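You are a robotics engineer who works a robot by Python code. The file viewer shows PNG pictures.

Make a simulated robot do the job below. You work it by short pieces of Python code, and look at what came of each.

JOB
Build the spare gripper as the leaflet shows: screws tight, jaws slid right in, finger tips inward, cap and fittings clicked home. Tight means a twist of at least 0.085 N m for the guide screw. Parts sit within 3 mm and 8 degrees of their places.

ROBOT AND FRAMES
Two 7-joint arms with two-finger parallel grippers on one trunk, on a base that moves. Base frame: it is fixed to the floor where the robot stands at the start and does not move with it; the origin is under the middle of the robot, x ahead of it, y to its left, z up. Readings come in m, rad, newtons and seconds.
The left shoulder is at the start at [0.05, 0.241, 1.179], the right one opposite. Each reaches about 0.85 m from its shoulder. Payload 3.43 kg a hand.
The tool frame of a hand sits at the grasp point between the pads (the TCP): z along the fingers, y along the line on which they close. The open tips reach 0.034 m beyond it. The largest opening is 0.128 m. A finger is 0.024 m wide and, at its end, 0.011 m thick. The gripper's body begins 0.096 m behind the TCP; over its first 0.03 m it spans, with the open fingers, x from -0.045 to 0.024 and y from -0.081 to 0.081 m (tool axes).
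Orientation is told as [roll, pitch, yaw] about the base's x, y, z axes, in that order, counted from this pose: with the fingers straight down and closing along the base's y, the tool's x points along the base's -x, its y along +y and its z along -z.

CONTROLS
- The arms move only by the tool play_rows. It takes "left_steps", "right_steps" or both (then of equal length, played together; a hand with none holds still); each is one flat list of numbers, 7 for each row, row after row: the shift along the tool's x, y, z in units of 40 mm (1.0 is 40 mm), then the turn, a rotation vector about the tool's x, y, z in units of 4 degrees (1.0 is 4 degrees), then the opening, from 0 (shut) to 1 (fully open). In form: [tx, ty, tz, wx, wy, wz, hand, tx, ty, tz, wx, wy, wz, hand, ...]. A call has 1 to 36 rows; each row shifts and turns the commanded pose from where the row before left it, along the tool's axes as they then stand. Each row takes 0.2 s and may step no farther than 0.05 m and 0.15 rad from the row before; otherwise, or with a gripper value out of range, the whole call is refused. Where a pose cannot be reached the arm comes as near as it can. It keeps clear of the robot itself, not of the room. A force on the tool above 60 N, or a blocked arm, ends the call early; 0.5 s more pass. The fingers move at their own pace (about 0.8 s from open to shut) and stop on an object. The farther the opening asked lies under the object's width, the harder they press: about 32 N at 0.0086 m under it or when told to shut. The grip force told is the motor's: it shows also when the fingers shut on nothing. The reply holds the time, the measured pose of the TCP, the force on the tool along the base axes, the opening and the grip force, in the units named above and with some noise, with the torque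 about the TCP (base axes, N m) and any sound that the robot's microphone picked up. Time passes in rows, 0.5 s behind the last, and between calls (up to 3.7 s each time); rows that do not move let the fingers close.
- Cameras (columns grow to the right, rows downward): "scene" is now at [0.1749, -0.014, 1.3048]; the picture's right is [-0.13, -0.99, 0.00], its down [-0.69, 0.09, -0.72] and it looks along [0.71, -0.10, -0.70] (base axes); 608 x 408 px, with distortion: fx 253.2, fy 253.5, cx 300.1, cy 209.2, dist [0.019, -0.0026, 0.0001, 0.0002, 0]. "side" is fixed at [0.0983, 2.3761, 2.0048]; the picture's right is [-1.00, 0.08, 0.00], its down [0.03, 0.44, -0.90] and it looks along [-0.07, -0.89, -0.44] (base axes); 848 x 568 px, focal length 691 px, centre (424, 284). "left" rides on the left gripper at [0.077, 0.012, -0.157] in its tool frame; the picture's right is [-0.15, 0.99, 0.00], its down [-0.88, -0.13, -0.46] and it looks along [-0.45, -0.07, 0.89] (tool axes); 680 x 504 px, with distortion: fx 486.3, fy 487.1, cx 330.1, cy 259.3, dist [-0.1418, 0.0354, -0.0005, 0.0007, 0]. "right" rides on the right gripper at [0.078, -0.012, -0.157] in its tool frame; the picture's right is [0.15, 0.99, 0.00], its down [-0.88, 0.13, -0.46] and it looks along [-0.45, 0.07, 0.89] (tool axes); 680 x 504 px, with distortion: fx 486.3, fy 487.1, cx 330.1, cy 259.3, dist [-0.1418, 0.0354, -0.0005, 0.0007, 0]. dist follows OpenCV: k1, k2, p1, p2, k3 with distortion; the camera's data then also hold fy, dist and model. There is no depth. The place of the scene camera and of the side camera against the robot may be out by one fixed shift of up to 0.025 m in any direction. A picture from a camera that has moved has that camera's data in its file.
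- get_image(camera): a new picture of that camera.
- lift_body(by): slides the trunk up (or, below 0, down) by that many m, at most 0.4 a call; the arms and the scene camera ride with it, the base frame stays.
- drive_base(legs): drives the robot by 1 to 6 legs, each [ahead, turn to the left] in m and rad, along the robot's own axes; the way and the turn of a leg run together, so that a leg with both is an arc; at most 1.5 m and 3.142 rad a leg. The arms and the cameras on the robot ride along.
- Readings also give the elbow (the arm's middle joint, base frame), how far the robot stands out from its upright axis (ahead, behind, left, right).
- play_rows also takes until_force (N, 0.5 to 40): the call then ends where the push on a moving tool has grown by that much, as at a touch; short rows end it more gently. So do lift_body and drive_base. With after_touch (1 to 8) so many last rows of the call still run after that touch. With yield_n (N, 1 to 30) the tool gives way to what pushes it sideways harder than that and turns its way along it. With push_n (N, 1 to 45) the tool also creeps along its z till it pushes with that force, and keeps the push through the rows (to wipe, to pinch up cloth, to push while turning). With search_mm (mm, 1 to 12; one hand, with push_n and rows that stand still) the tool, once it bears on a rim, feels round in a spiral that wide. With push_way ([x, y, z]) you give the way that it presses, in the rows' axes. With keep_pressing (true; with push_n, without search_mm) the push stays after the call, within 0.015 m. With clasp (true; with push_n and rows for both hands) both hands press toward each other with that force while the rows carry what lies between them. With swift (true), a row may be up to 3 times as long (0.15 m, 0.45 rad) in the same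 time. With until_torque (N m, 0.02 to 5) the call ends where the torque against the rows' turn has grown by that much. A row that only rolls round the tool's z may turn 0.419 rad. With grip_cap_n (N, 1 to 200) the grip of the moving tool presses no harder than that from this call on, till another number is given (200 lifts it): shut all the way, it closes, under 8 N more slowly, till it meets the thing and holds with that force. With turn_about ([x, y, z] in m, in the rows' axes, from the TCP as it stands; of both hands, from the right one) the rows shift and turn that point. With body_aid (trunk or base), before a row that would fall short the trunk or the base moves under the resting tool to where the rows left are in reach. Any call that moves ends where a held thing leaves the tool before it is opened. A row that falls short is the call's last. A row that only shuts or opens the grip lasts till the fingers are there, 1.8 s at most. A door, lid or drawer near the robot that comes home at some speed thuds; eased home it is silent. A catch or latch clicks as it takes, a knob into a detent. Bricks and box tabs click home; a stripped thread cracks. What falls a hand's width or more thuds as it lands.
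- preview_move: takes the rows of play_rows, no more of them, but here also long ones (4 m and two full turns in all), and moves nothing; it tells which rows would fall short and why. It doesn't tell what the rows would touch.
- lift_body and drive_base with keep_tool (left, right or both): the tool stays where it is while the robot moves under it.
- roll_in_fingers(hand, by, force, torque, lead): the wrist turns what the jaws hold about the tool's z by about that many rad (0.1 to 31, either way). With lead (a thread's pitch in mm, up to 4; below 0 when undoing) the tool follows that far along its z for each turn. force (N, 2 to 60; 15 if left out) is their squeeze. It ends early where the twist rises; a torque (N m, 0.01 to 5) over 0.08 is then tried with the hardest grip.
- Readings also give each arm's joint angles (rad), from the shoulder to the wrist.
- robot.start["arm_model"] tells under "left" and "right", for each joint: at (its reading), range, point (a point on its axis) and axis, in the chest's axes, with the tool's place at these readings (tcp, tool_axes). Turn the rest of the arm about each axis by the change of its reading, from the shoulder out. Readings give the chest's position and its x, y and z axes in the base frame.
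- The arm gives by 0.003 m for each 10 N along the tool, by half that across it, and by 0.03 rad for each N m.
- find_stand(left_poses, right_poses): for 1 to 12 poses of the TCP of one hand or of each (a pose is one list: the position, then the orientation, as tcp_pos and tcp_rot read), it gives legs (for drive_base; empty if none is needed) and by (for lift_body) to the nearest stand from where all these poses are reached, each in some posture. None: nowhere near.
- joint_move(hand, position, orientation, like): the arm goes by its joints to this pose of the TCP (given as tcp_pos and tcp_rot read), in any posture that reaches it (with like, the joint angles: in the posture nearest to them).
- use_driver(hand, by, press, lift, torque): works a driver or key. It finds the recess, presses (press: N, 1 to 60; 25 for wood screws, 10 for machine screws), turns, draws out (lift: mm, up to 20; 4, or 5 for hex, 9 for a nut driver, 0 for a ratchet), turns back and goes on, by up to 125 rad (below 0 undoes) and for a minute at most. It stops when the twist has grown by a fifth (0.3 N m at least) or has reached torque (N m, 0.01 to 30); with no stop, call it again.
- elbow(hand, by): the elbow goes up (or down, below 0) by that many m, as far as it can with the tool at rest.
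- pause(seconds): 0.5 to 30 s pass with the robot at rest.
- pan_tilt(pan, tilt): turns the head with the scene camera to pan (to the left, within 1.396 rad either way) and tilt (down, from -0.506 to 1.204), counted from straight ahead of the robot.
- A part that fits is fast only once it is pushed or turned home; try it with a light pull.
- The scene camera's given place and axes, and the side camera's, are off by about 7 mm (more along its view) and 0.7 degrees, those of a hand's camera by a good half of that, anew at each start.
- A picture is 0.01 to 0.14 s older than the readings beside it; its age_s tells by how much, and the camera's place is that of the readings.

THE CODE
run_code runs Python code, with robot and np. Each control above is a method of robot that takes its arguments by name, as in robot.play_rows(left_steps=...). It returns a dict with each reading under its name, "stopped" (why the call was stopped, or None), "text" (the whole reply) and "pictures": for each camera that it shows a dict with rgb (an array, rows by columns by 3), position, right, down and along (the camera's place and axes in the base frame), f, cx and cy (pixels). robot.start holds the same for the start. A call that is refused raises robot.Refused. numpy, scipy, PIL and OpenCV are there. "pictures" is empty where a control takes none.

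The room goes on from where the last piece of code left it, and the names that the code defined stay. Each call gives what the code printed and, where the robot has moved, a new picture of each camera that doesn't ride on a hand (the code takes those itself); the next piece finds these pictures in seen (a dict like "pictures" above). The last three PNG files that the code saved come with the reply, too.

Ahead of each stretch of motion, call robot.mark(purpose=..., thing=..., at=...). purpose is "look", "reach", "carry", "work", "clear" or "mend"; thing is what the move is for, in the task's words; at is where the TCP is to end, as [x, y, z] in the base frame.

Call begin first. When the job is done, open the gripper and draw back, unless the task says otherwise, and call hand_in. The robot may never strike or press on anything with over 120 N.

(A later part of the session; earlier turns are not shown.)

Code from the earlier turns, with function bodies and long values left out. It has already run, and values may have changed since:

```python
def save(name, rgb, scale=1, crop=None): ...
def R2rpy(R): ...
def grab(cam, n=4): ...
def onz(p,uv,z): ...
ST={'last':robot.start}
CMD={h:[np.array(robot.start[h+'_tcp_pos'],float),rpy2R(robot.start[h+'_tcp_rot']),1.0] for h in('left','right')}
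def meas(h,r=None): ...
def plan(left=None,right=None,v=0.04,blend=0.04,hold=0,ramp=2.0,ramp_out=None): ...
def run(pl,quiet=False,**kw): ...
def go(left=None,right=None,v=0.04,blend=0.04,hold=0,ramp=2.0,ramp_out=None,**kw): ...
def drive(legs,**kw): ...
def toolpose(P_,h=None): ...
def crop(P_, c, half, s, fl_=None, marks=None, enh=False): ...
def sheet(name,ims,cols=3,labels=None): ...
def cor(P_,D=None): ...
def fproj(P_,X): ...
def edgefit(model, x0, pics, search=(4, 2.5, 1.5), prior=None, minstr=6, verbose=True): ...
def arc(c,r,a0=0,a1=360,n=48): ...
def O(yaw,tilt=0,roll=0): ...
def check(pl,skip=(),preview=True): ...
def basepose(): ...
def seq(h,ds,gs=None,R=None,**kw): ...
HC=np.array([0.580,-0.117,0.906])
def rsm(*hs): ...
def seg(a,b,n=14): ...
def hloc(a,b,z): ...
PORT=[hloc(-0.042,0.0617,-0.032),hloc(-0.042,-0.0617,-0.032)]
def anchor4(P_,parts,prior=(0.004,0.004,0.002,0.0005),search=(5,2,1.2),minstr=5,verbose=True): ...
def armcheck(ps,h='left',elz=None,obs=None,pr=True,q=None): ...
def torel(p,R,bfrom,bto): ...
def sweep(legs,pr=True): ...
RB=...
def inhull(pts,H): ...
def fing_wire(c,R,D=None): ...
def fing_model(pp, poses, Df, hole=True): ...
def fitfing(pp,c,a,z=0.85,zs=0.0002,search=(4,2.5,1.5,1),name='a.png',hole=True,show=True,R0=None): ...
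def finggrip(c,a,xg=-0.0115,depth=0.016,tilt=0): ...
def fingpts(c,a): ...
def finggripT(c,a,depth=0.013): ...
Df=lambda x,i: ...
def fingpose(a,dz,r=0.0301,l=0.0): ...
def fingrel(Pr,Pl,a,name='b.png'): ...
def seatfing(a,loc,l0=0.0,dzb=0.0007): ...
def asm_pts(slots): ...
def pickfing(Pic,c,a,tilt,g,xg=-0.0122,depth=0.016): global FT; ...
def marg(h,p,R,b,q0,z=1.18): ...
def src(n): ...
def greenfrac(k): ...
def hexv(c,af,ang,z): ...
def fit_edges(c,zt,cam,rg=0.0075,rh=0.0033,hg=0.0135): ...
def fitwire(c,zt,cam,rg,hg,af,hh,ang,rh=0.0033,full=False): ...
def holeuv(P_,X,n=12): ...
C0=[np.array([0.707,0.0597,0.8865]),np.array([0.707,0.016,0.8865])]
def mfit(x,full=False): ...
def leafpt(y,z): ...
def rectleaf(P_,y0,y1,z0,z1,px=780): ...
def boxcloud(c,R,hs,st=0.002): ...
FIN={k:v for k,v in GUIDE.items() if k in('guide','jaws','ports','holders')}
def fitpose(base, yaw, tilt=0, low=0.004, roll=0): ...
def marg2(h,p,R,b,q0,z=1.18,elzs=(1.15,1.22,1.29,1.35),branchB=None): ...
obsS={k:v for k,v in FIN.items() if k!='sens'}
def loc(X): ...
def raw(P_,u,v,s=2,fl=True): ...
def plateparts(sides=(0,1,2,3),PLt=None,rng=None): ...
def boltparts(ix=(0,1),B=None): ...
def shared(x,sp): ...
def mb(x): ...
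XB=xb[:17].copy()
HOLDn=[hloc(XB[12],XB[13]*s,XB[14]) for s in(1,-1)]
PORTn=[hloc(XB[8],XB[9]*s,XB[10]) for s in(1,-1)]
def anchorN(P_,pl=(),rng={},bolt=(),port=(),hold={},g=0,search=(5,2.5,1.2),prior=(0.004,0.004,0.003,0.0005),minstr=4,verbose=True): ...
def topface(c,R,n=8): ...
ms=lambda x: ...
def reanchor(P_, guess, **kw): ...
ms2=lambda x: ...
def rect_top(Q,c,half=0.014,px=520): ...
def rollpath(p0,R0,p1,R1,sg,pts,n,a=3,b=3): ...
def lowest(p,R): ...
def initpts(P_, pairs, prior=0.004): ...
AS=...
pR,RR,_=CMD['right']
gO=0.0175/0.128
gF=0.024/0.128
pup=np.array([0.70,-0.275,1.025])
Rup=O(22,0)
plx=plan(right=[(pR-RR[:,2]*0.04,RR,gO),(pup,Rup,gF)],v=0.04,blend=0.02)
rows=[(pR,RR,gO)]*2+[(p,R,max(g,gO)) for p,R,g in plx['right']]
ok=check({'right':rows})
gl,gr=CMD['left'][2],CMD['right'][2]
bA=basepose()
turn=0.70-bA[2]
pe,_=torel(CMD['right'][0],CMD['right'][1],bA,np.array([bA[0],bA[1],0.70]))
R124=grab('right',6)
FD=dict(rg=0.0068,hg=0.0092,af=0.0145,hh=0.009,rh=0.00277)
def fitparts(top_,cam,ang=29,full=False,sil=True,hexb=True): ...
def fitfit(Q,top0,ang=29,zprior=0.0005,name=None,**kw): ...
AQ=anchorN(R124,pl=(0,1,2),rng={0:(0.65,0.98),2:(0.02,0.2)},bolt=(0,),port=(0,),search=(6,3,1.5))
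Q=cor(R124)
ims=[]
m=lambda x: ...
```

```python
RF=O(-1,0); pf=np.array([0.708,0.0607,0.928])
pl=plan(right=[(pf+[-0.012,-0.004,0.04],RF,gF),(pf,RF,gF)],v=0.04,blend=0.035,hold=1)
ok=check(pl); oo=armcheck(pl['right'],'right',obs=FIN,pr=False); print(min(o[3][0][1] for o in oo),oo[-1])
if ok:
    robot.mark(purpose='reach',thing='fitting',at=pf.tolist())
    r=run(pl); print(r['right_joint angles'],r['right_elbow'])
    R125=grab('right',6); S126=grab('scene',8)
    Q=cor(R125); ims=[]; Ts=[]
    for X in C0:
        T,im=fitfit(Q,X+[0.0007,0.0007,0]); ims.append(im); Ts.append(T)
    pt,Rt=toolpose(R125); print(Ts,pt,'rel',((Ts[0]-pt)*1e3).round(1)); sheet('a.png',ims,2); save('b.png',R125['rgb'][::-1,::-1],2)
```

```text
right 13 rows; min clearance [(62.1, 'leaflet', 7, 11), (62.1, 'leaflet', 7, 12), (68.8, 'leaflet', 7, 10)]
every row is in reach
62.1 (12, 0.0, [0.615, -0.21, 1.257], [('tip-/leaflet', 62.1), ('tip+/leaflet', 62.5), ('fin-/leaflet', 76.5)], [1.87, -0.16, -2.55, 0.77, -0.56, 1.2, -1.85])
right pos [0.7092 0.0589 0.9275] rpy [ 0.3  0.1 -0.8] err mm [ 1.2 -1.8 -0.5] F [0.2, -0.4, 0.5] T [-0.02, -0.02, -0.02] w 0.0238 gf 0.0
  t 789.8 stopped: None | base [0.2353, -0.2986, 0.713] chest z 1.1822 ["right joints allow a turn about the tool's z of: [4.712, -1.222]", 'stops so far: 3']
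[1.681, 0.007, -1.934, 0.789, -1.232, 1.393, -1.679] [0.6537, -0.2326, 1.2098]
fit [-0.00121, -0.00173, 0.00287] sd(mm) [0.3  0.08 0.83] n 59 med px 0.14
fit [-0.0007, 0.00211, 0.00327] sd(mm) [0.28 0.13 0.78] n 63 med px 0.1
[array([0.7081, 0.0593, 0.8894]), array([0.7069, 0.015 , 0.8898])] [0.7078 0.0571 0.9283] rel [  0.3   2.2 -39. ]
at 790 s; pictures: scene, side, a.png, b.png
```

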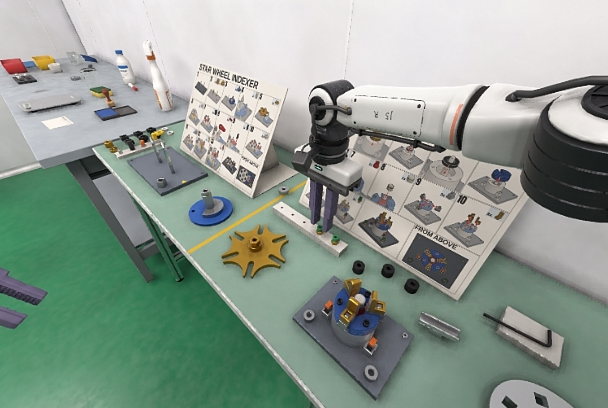

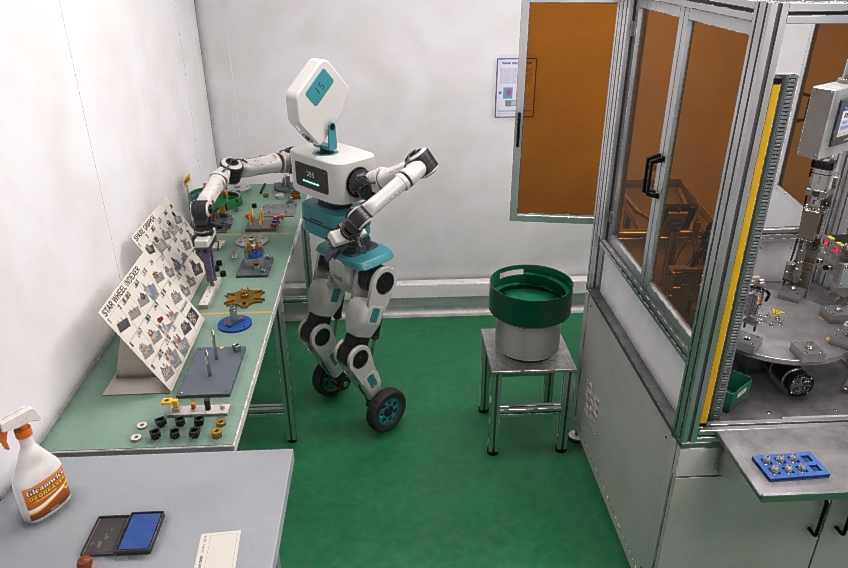

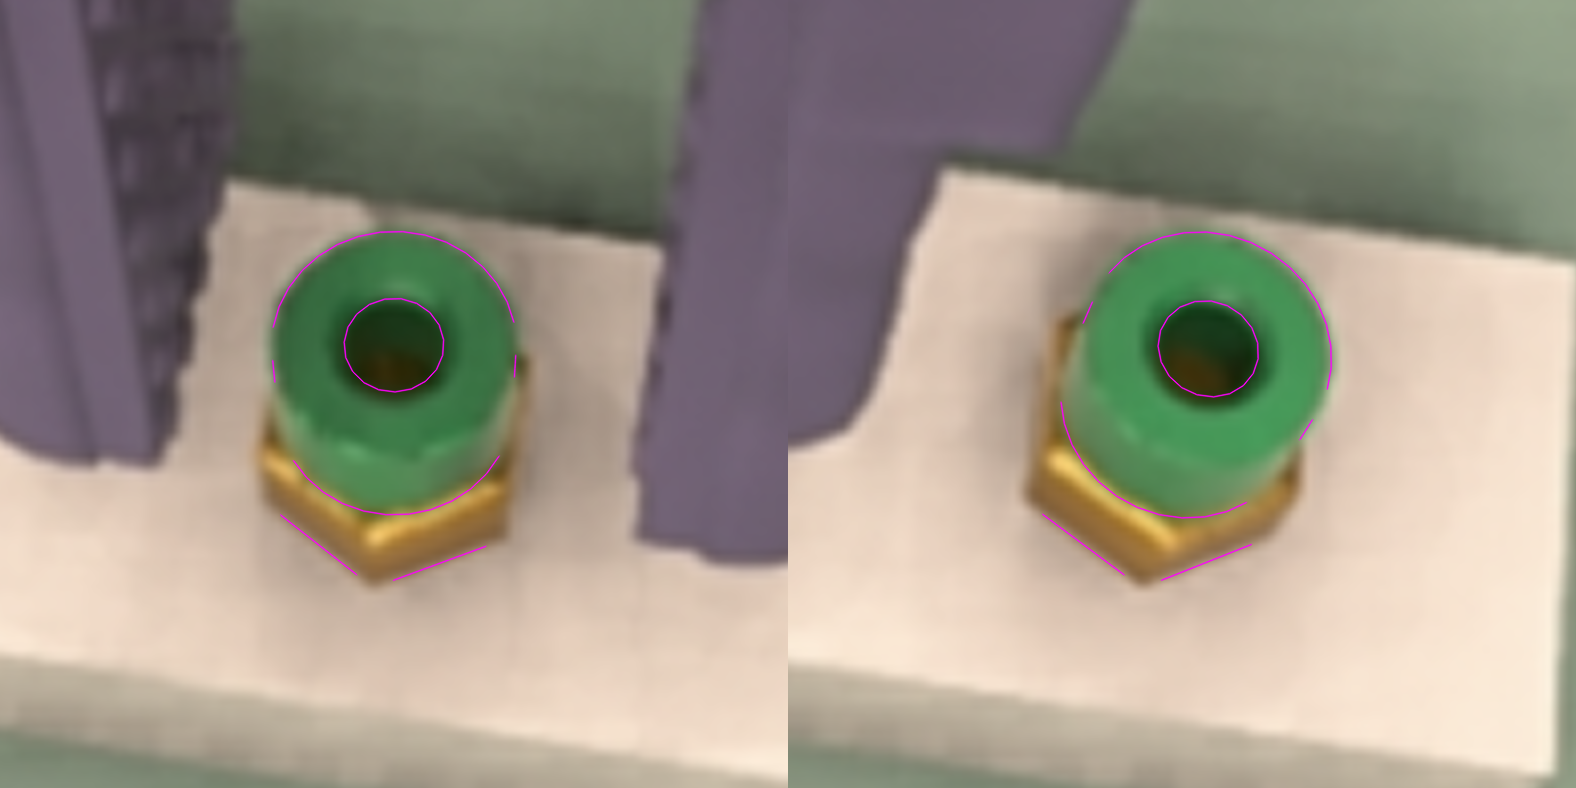

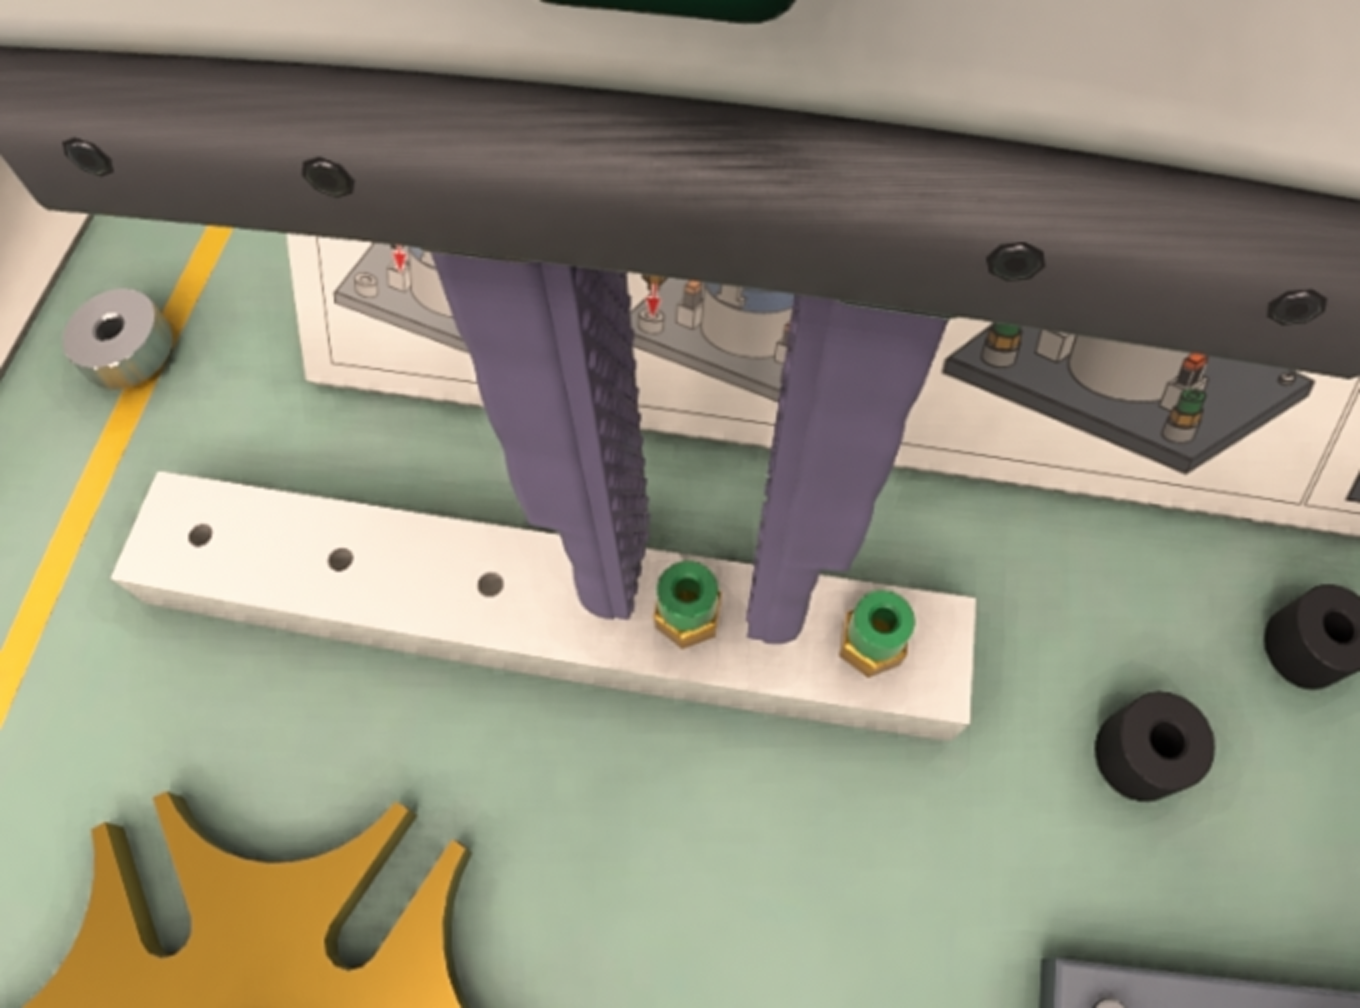

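```python
def fitfit(Q,top0,ang=29,name=None,use_hole=True,**kw):
    # height held fixed
    uv=holeuv(Q,top0,8) if use_hole else None
    if uv is not None: top0=onz(Q,uv,top0[2])
    m=lambda x:[(e,) for e in fitparts(top0+[x[0],x[1],0],Q['position'],ang,**kw)[1:]]
    x=edgefit(m,np.zeros(2),[Q],search=(3,1.5,1),prior=[0.003,0.003],minstr=5); T=top0+[x[0],x[1],0]
    hf=0.022*Q['f']/np.linalg.norm(Q['position']-T)
    im=crop(Q,fproj(Q,T-[0,0,0.008])[0],hf,395/hf,fl_=bool(Q['down'][2]>0),marks=[fproj(Q,e) for e in fitparts(T,Q['position'],ang,**kw)])[0][:788,:788]
    return T,im
pg=CMD['right'][0]+[0.001,0.0023,-0.0212]
robot.mark(purpose='reach',thing='fitting',at=pg.round(4).tolist())
r=go(right=[(pg+[0,0,0.014],None,None),(pg,None,None)],v=0.008,blend=0.004,hold=1)
R126=grab('right',6); Q=cor(R126); pt,Rt=toolpose(R126)
ims=[];Ts2=[]
for X in Ts:
    T,im=fitfit(Q,np.array([X[0]+0.001,X[1],pt[2]-0.0199])); ims.append(im); Ts2.append(T)
print('rel',((Ts2[0]-pt)*1e3).round(1),'in tool',(Rt.T@(Ts2[0]-pt)*1e3).round(1),'sep',np.linalg.norm(Ts2[0]-Ts2[1])); sheet('a.png',ims,2)
```

```text
right pos [0.7094 0.0641 0.9053] rpy [ 0.3  0.1 -0.8] err mm [ 0.4  1.1 -1.5] F [0.1, -0.7, 0.3] T [-0.03, 0.01, -0.01] w 0.0238 gf 0.0
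  t 791.1 stopped: None | base [0.2354, -0.2986, 0.713] chest z 1.1822 ["right joints allow a turn about the tool's z of: [4.712, -1.222]", 'stops so far: 3']
fit [0.00021, 0.00084] sd(mm) [0.05 0.05] n 50 med px 0.15
Traceback (most recent call last):
  File "code285", line 17, in <module>
    T,im=fitfit(Q,np.array([X[0]+0.001,X[1],pt[2]-0.0199])); ims.append(im); Ts2.append(T)
         ~~~~~~^^^^^^^^^^^^^^^^^^^^^^^^^^^^^^^^^^^^^^^^^^^^
  File "code285", line 7, in fitfit
    x=edgefit(m,np.zeros(2),[Q],search=(3,1.5,1),prior=[0.003,0.003],minstr=5); T=top0+[x[0],x[1],0]
  File "code18", line 22, in edgefit
    so=least_squares(fun,x,loss='cauchy',f_scale=1.0,x_scale=0.001); x=so.x
  File "code18", line 19, in fun
    M=model(x); out=[((fproj(pics[i],M[j][0][ix])-e)*n).sum(1)/0.4 for j,i,ix,e,n in obs if len(ix)]
                                     ~^^^
IndexError: list index out of range
at 791 s; pictures: scene, side
```

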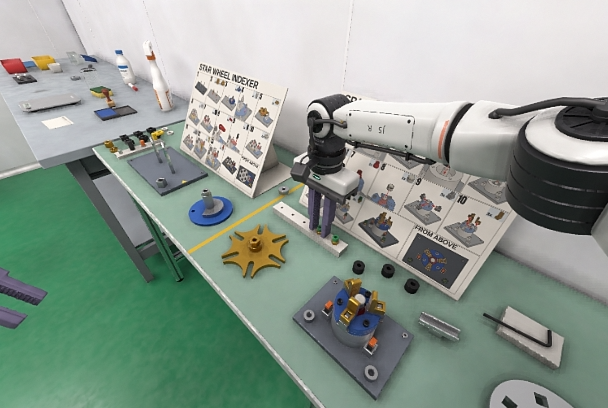

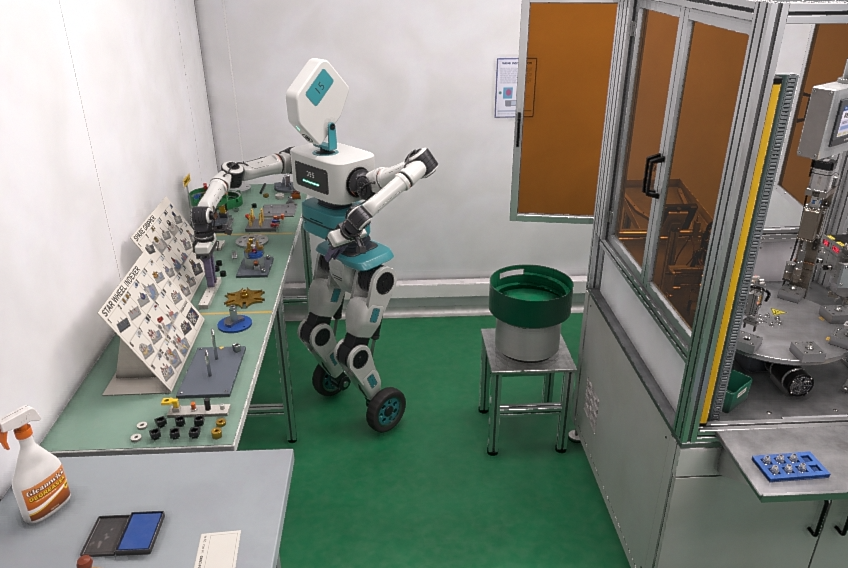

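```python
def fitfit(Q,top0,ang=29,name=None,use_hole=True,**kw):
    uv=holeuv(Q,top0,8) if use_hole else None
    if uv is not None: top0=onz(Q,uv,top0[2])
    E=fitparts(top0,Q['position'],ang,**kw)[1:]
    m=lambda x:[(e+[x[0],x[1],0],) for e in E]
    x=edgefit(m,np.zeros(2),[Q],search=(3,1.5,1),prior=[0.003,0.003],minstr=5,verbose=False); T=top0+[x[0],x[1],0]
    hf=0.022*Q['f']/np.linalg.norm(Q['position']-T)
    im=crop(Q,fproj(Q,T-[0,0,0.008])[0],hf,395/hf,fl_=bool(Q['down'][2]>0),marks=[fproj(Q,e) for e in fitparts(T,Q['position'],ang,**kw)])[0][:788,:788]
    return T,im
for dz in(0.018,0.022,0.0199):
    ims=[];Ts2=[]
    for X in Ts:
        T,im=fitfit(Q,np.array([X[0]+0.001,X[1]+0.001,pt[2]-dz])); ims.append(im); Ts2.append(T)
    p5=toolpose(R125)[0]; Ta=[fitfit(cor(R125),np.array([X[0]+0.001,X[1],p5[2]-dz-0.0212]))[0] for X in Ts]
    print(dz,'in tool',(Rt.T@(Ts2[0]-pt)*1e3).round(1),'sep',(np.linalg.norm(Ts2[0]-Ts2[1])*1e3).round(2),'before',(np.linalg.norm(Ta[0]-Ta[1])*1e3).round(2))
sheet('a.png',ims,2)
```

```text
0.018 in tool [-0.  -1.3 18. ] sep 44.56 before 44.46
0.022 in tool [-1.5 -1.  22. ] sep 45.47 before 45.49
0.0199 in tool [-0.8 -1.1 19.9] sep 45.02 before 44.93
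at 791 s; pictures: a.png
```

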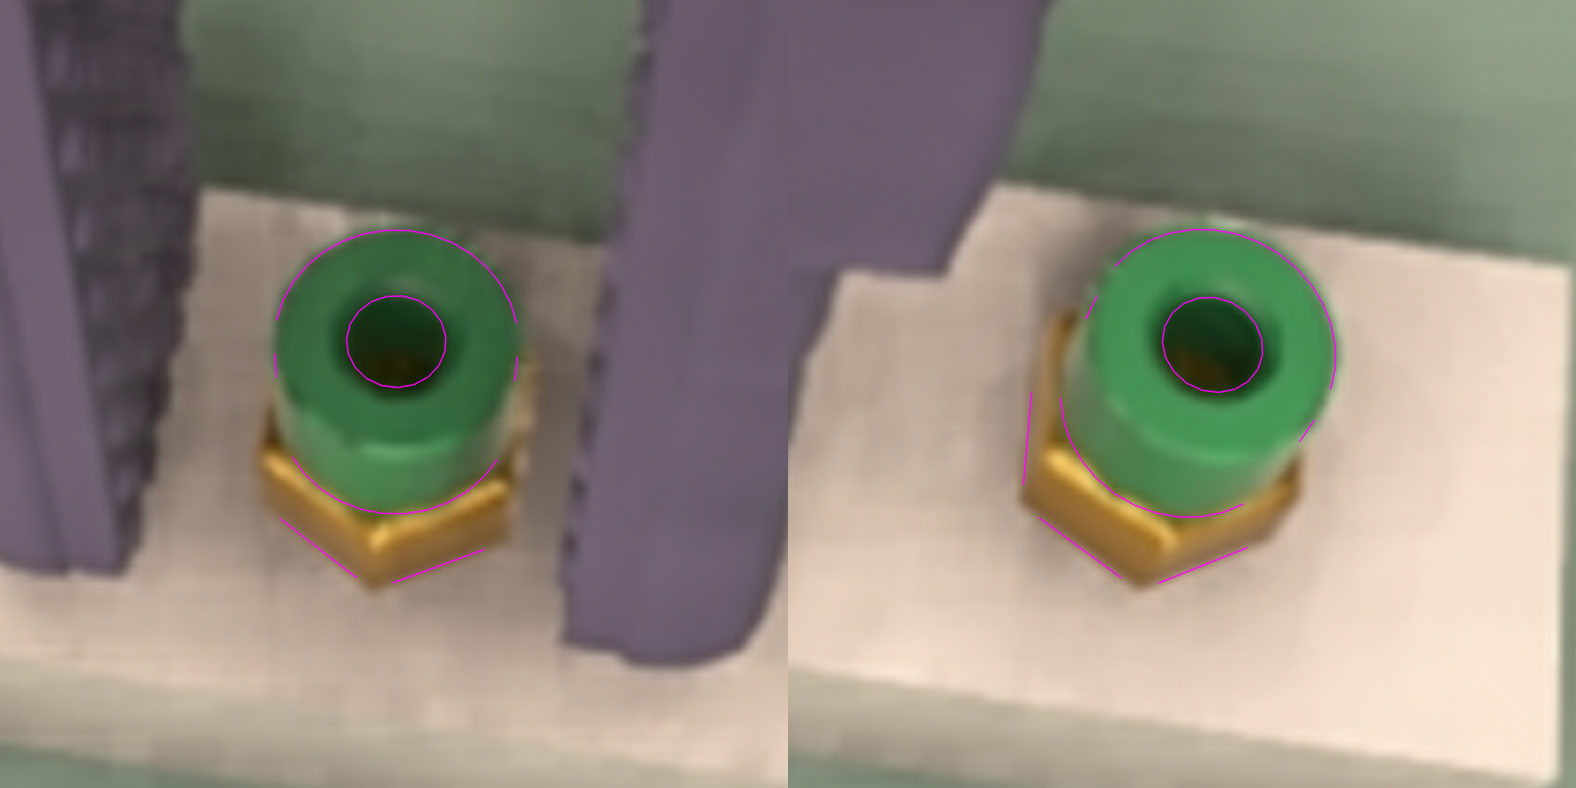

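```python
p0,R0,g0=CMD['right']; p1=p0+[0.0006,-0.0011,0]
robot.mark(purpose='reach',thing='fitting',at=p1.round(4).tolist())
r=run({'right':[(p1,R0,0.019/0.128),(p1,R0,0),(p1,R0,0),(p1,R0,0)]})
R127=grab('right',6); Q=cor(R127); pt,Rt=toolpose(R127)
ims=[];Ts3=[]
for i,X in enumerate(Ts2):
    T,im=fitfit(Q,np.array([X[0],X[1],pt[2]-0.0199]),sil=bool(i)); ims.append(im); Ts3.append(T)
FT=Rt.T@(Ts3[0]-pt); print('in tool',(FT*1e3).round(1),'sep',(np.linalg.norm(Ts3[0]-Ts3[1])*1e3).round(2),np.degrees(R2rpy(Rt)).round(2)); sheet('a.png',ims,2)
```

```text
right pos [0.7103 0.0626 0.9061] rpy [ 0.3  0.1 -0.8] err mm [ 0.7  0.7 -0.7] F [0.0, -0.4, -0.7] T [0.0, 0.02, 0.01] w 0.014 gf 31.9
  t 792.2 stopped: None | base [0.2354, -0.2986, 0.713] chest z 1.1822 ["right joints allow a turn about the tool's z of: [4.712, -1.222]", 'stops so far: 3']
in tool [-0.   0.3 19.9] sep 45.7 [ 0.46  0.01 -0.85]
at 792 s; pictures: scene, side, a.png
```

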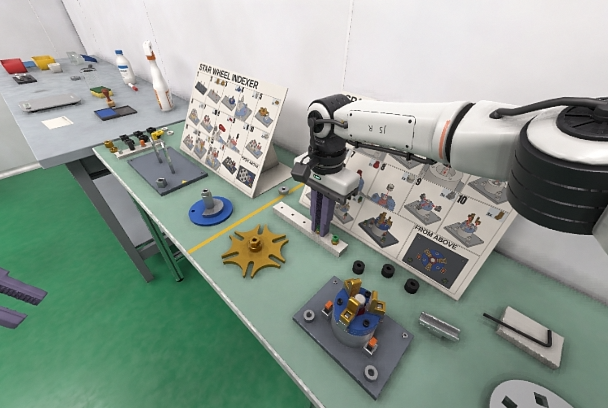

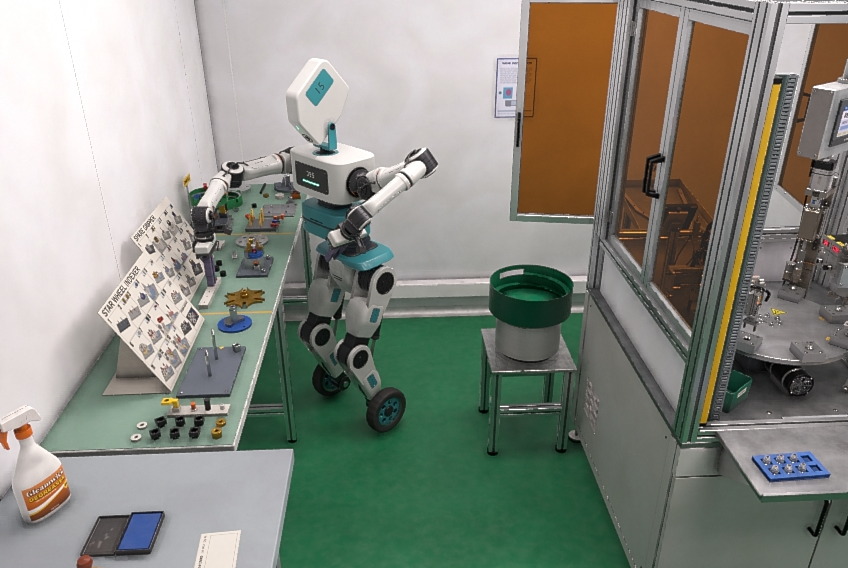

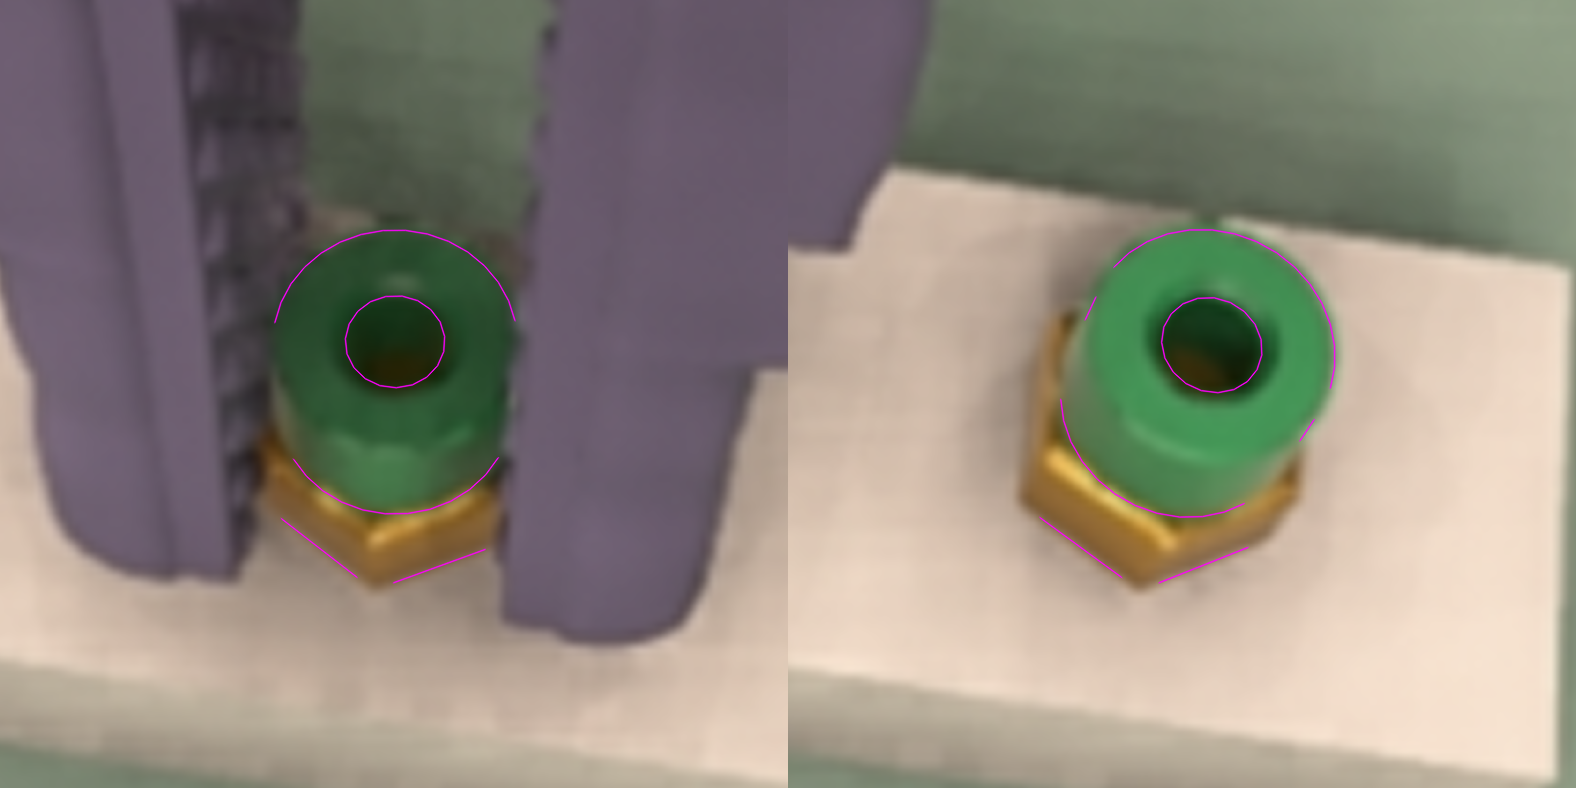

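```python
p0,R0,g0=CMD['right']; php=np.array([PORT[0][0],PORT[0][1],0.930])+[0,-0.0003,0]
rows=[(p0+[0,0,d],R0,0) for d in(0.002,0.006,0.013)]
sv=CMD['right']; CMD['right']=list(rows[-1])
rows+=plan(right=[(p0+[0,0,0.04],R0,0),(np.array([0.555,-0.03,0.947]),R0,0),(php,R0,0)],v=0.035,blend=0.022,hold=1,ramp=1.5,ramp_out=3)['right']; CMD['right']=sv
ok=check({'right':rows}); oo=armcheck([(p,R,0.014/0.128) for p,R,g in rows],'right',obs=FIN,pr=False); print([o[3][0] for o in oo][-6:],oo[-1]); print(np.round([p-p0 for p,R,g in rows[:6]],4))
if ok:
    robot.mark(purpose='carry',thing='fitting',at=php.round(4).tolist())
    r=run({'right':rows}); print(r['right_joint angles'],r['right_elbow'])
    R128=grab('right',6); S127=grab('scene',8)
    save('b.png',R128['rgb'][::-1,::-1],2)
    sheet('a.png',[crop(S127,fproj(cor(S127),PORT[0]+[0,0,0.01])[0],33,12,enh=True)[0],crop(R128,fproj(cor(R128),PORT[0]+[0,0,0.01])[0],50,7.92,enh=True)[0]],2)
```

```text
right 14 rows; min clearance [(21.9, 'housing', 7, 12), (21.9, 'housing', 7, 13), (24.0, 'housing', 7, 11)]
every row is in reach
[('fin-/brass', 44.2), ('tip-/sens', 30.9), ('tip-/sens', 13.6), ('tip-/sens', 7.5), ('tip-/sens', 9.8), ('tip-/sens', 9.8)] (13, 0.0, [0.705, -0.304, 1.193], [('tip-/sens', 9.8), ('fin-/guide', 11.2), ('tip-/guide', 15.9)], [1.61, 0.3, -1.67, 1.81, -1.55, 1.48, -0.9])
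[[ 0.      0.      0.002 ]
 [ 0.      0.      0.006 ]
 [ 0.      0.      0.013 ]
 [ 0.      0.      0.0232]
 [-0.012  -0.0071  0.04  ]
 [-0.0384 -0.0228  0.04  ]]
right pos [ 0.5379 -0.054   0.9304] rpy [ 0.2  0.1 -0.8] err mm [-1.5  0.7  0.4] F [-1.5, 0.4, -0.7] T [0.02, -0.01, -0.01] w 0.014 gf 31.6
  t 795.2 stopped: None | base [0.2354, -0.2986, 0.713] chest z 1.1806 ["right joints allow a turn about the tool's z of: [4.538, -2.094]", 'stops so far: 3']
[1.918, 0.215, -1.993, 1.808, -1.299, 1.169, -0.948] [0.6834, -0.2935, 1.2776]
at 795 s; pictures: scene, side, b.png, a.png
```

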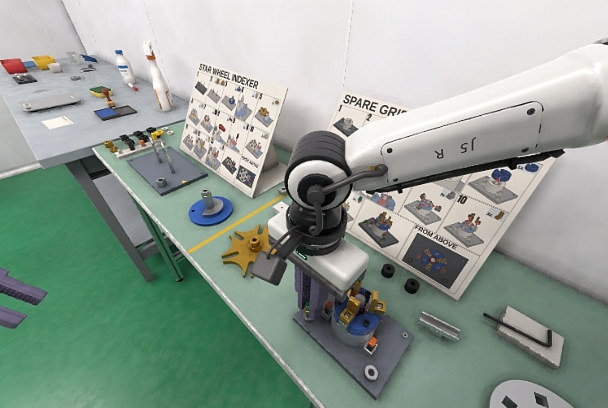

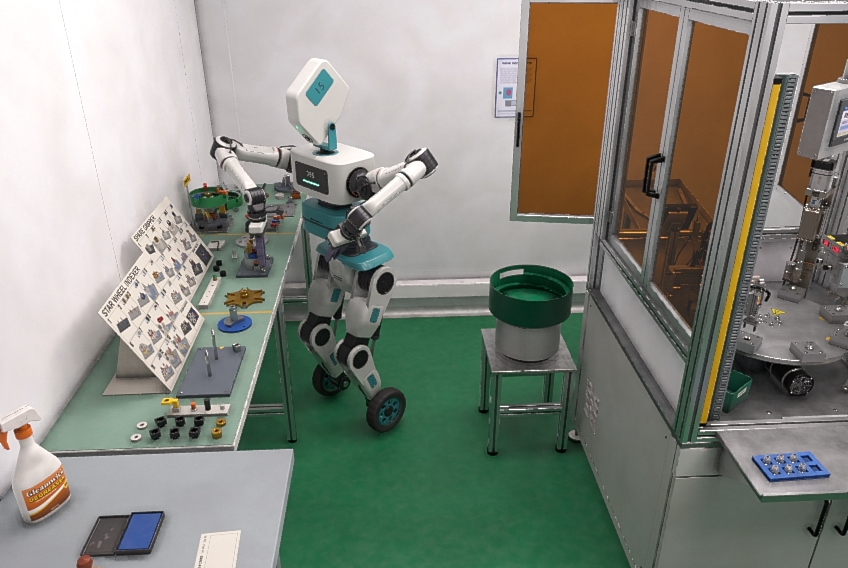

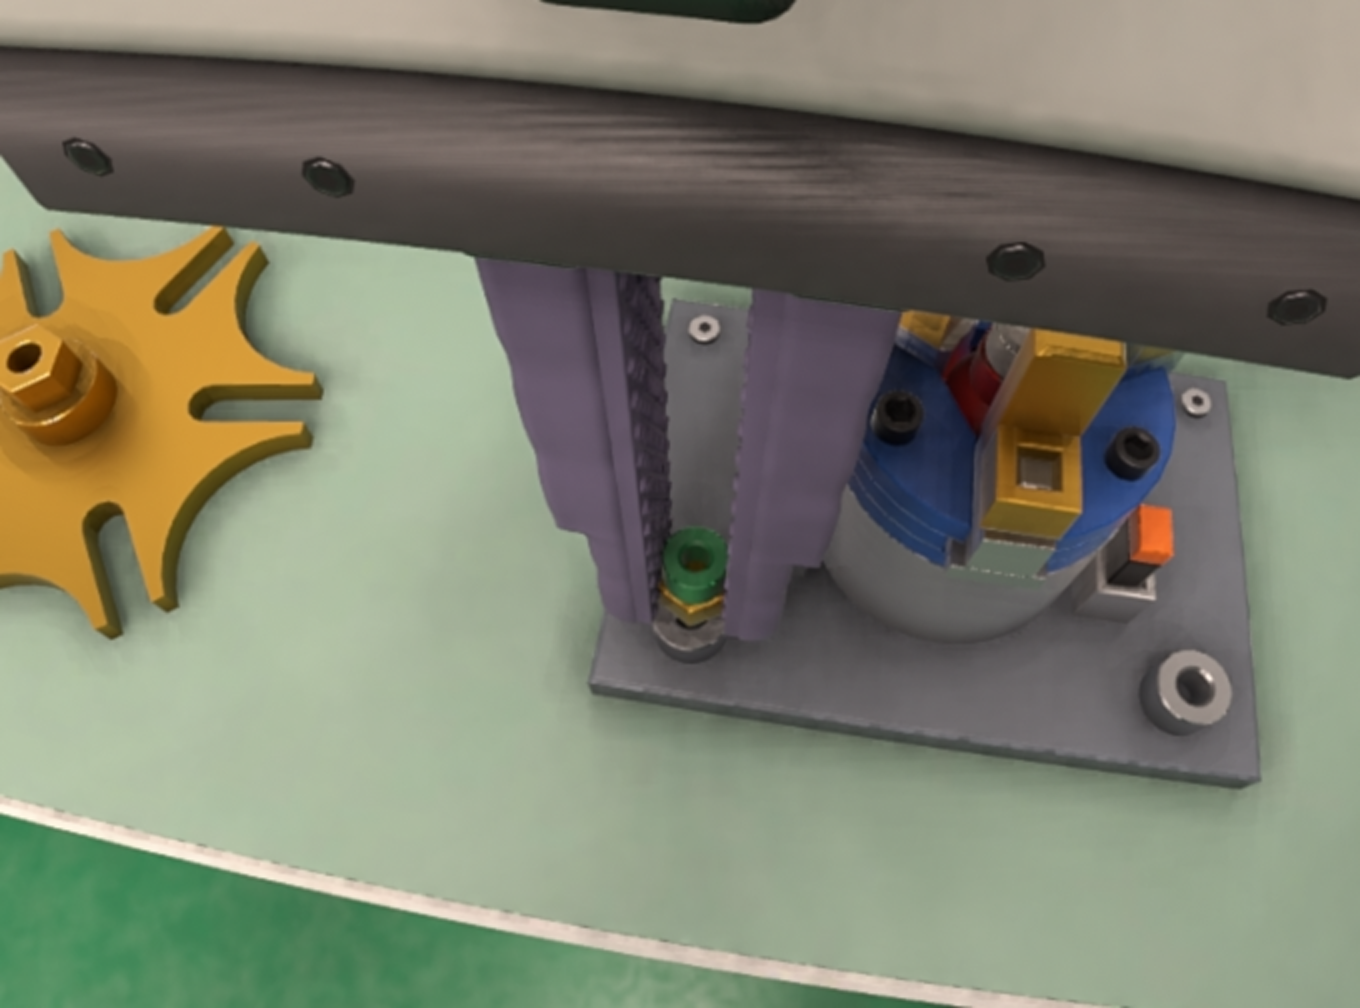

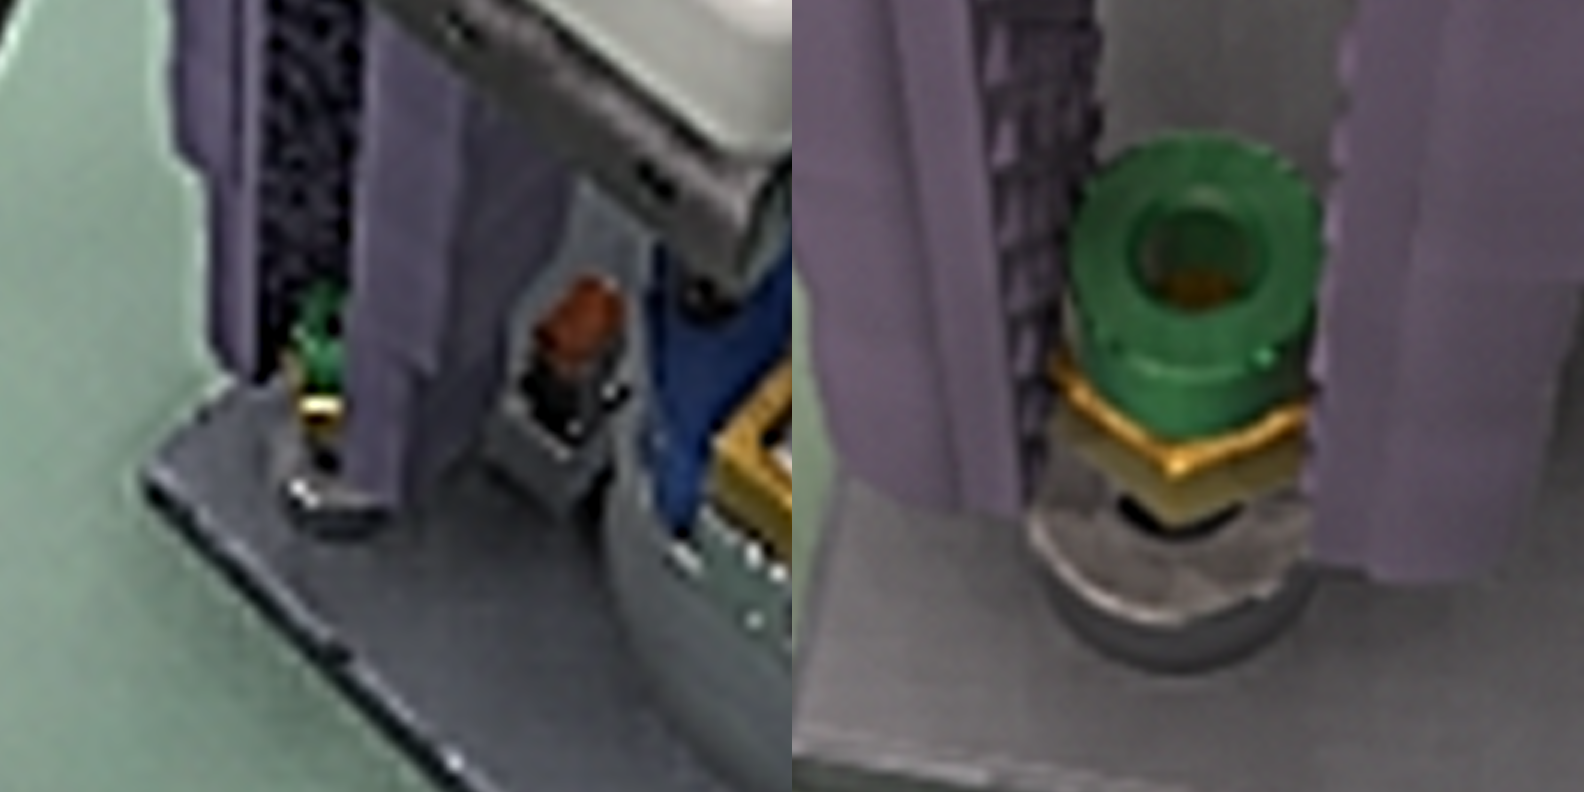

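```python
def portrel(P_,i,guess=None,name='a.png',spec=None):
    spec=spec or SPEC[i]
    parts=shared(XB,dict(dict(pl=(),rng={},bolt=(),port=(),hold={},g=0),**spec))+[(arc(PORTn[i],XB[11],120,240,16),)]
    Q=dict(P_)
    if guess is not None: Q['position']=P_['position']+(guess-toolpose(P_)[0])
    A=anchor4(Q,parts,(0.004,0.004,0.003,0.0005),(3,1.5,1),4,True); pt,Rt=A['tool']
    T,im=fitfit(A,pt+Rt@FT,sil=False,use_hole=False); ft=Rt.T@(T-pt)
    P1=A['position']+(PORTn[i]-A['position'])*0.989   # depth as the sensors' seats showed it
    hb=T+Rt[:,2]*0.0182; tip=hb+Rt[:,2]*0.010
    print('in tool',(ft*1e3).round(1),'| hex bottom vs port: model',((hb-PORTn[i])*1e3).round(1),'scaled',((hb-P1)*1e3).round(1),'tip',((tip-P1)*1e3).round(1),'lean',np.degrees(Rt[:2,2]).round(2))
    mk=[fproj(A,p[0]) for p in parts]
    sheet(name,[crop(A,fproj(A,(PORTn[0]+PORTn[1])/2+[0.03,0,0])[0],200,1.97,marks=mk)[0],crop(A,fproj(A,PORTn[i]+[0,0,0.012])[0],45,8.75,marks=mk+[fproj(A,e) for e in fitparts(T,A['position'],sil=False)])[0]],2)
    return A,hb-P1
SPEC={0:dict(pl=(2,3),rng={2:(0.03,0.97),3:(0.03,0.97)},bolt=(0,1),port=(1,))}
g_=initpts(R128,[(PORTn[1],raw(R128,1195,686)),(hloc(XB[4],-XB[5],XB[6]),raw(R128,1196,401)),(hloc(XB[4],XB[5],XB[6]),raw(R128,704,327))]); print(g_-toolpose(R128)[0])
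AF,dF=portrel(R128,0,g_)
```

```text
[-0.0003 -0.0001 -0.0001]
fit [-0.00035, 0.00011, 0.00036, 0.00017] sd(mm) [0.09 0.07 0.16 0.07] n 109 med px 0.26
in tool [-0.1  0.2 19.9] | hex bottom vs port: model [-1.  -1.2 19.2] scaled [-0.1 -1.  16.8] tip [-0.2 -1.   6.8] lean [-0.14  0.13]
at 795 s; pictures: a.png
```

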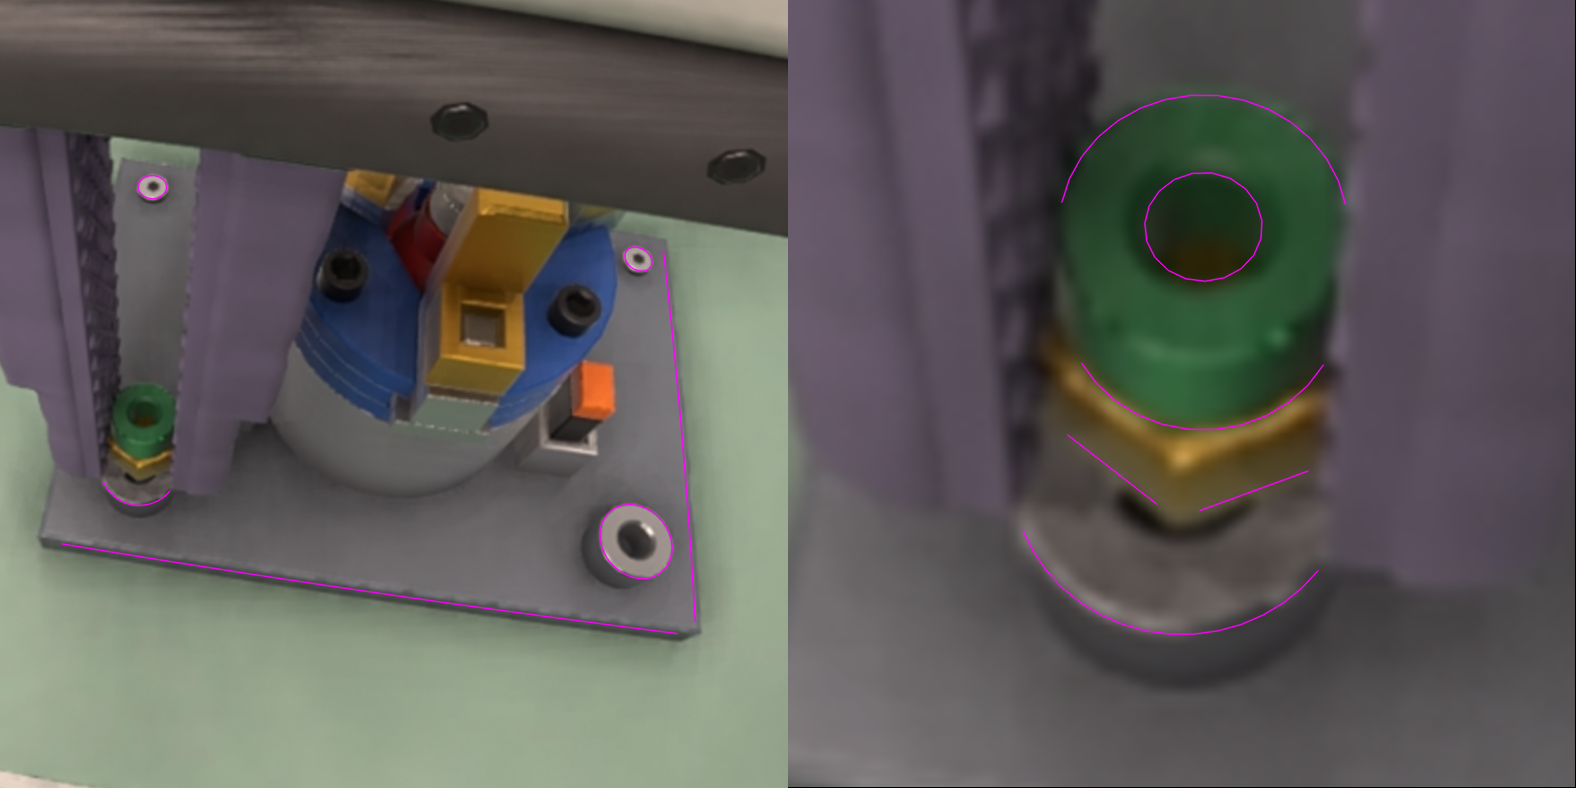

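```python
p0,R0,g0=CMD['right']; p0=p0.copy(); R0=R0.copy(); m0=meas('right')[0]
lat=np.array([0.0003,0.001,0]); fr=[0.5,1]
robot.mark(purpose='work',thing='fitting',at=(p0+lat+[0,0,-0.017]).round(4).tolist())
dz=np.cumsum([1.2,2,2,1.5,1.5,1.5,1.5,1.5,1.2,1.2,1,1,1,1,1])*1e-3
r=seq('right',[lat*(fr[i] if i<2 else 1)+[0,0,-d] for i,d in enumerate(dz)],until_force=4.0)
if r['stopped']: CMD['right'][1]=R0; CMD['right'][2]=g0
print('went',((meas('right')[0]-m0)*1e3).round(1))
R129=grab('right',6); S128=grab('scene',8)
g_=AF['tool'][0]+lat; g_[2]+=(meas('right')[0]-m0)[2]
AF2,dF2=portrel(R129,0,g_)
```

```text
right pos [ 0.5392 -0.0531  0.912 ] rpy [ 0.2  0.1 -0.8] err mm [-0.5  0.6  2.1] F [0.4, 1.1, -2.5] T [0.01, -0.02, -0.02] w 0.014 gf 32.1
  t 798.7 stopped: stopped in row 15 (right hand): the force on the tool changed by as much as was asked; the commanded pose now lies on the row's line, as far along as the tool got | base [0.2354, -0.2986, 0.713] chest z 1.1806 ["right joints allow a turn about the tool's z of: [4.363, -2.094]", 'heard: snap', 'stops so far: 3', "stopped in row 15 (right hand): the force on the tool changed by as much as was asked; the commanded pose now lies on the row's line, as far along as the tool got"]
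went [  1.3   0.9 -18.4]
fit [-0.00031, -0.00057, -3e-05, -0.00065] sd(mm) [0.07 0.09 0.16 0.07] n 97 med px 0.21
in tool [ 0.2  0.1 19.9] | hex bottom vs port: model [-1.   0.1  0.9] scaled [-0.1  0.2 -1.4] tip [ -0.1   0.3 -11.4] lean [-0.05  0.23]
at 799 s; pictures: scene, side, a.png
```

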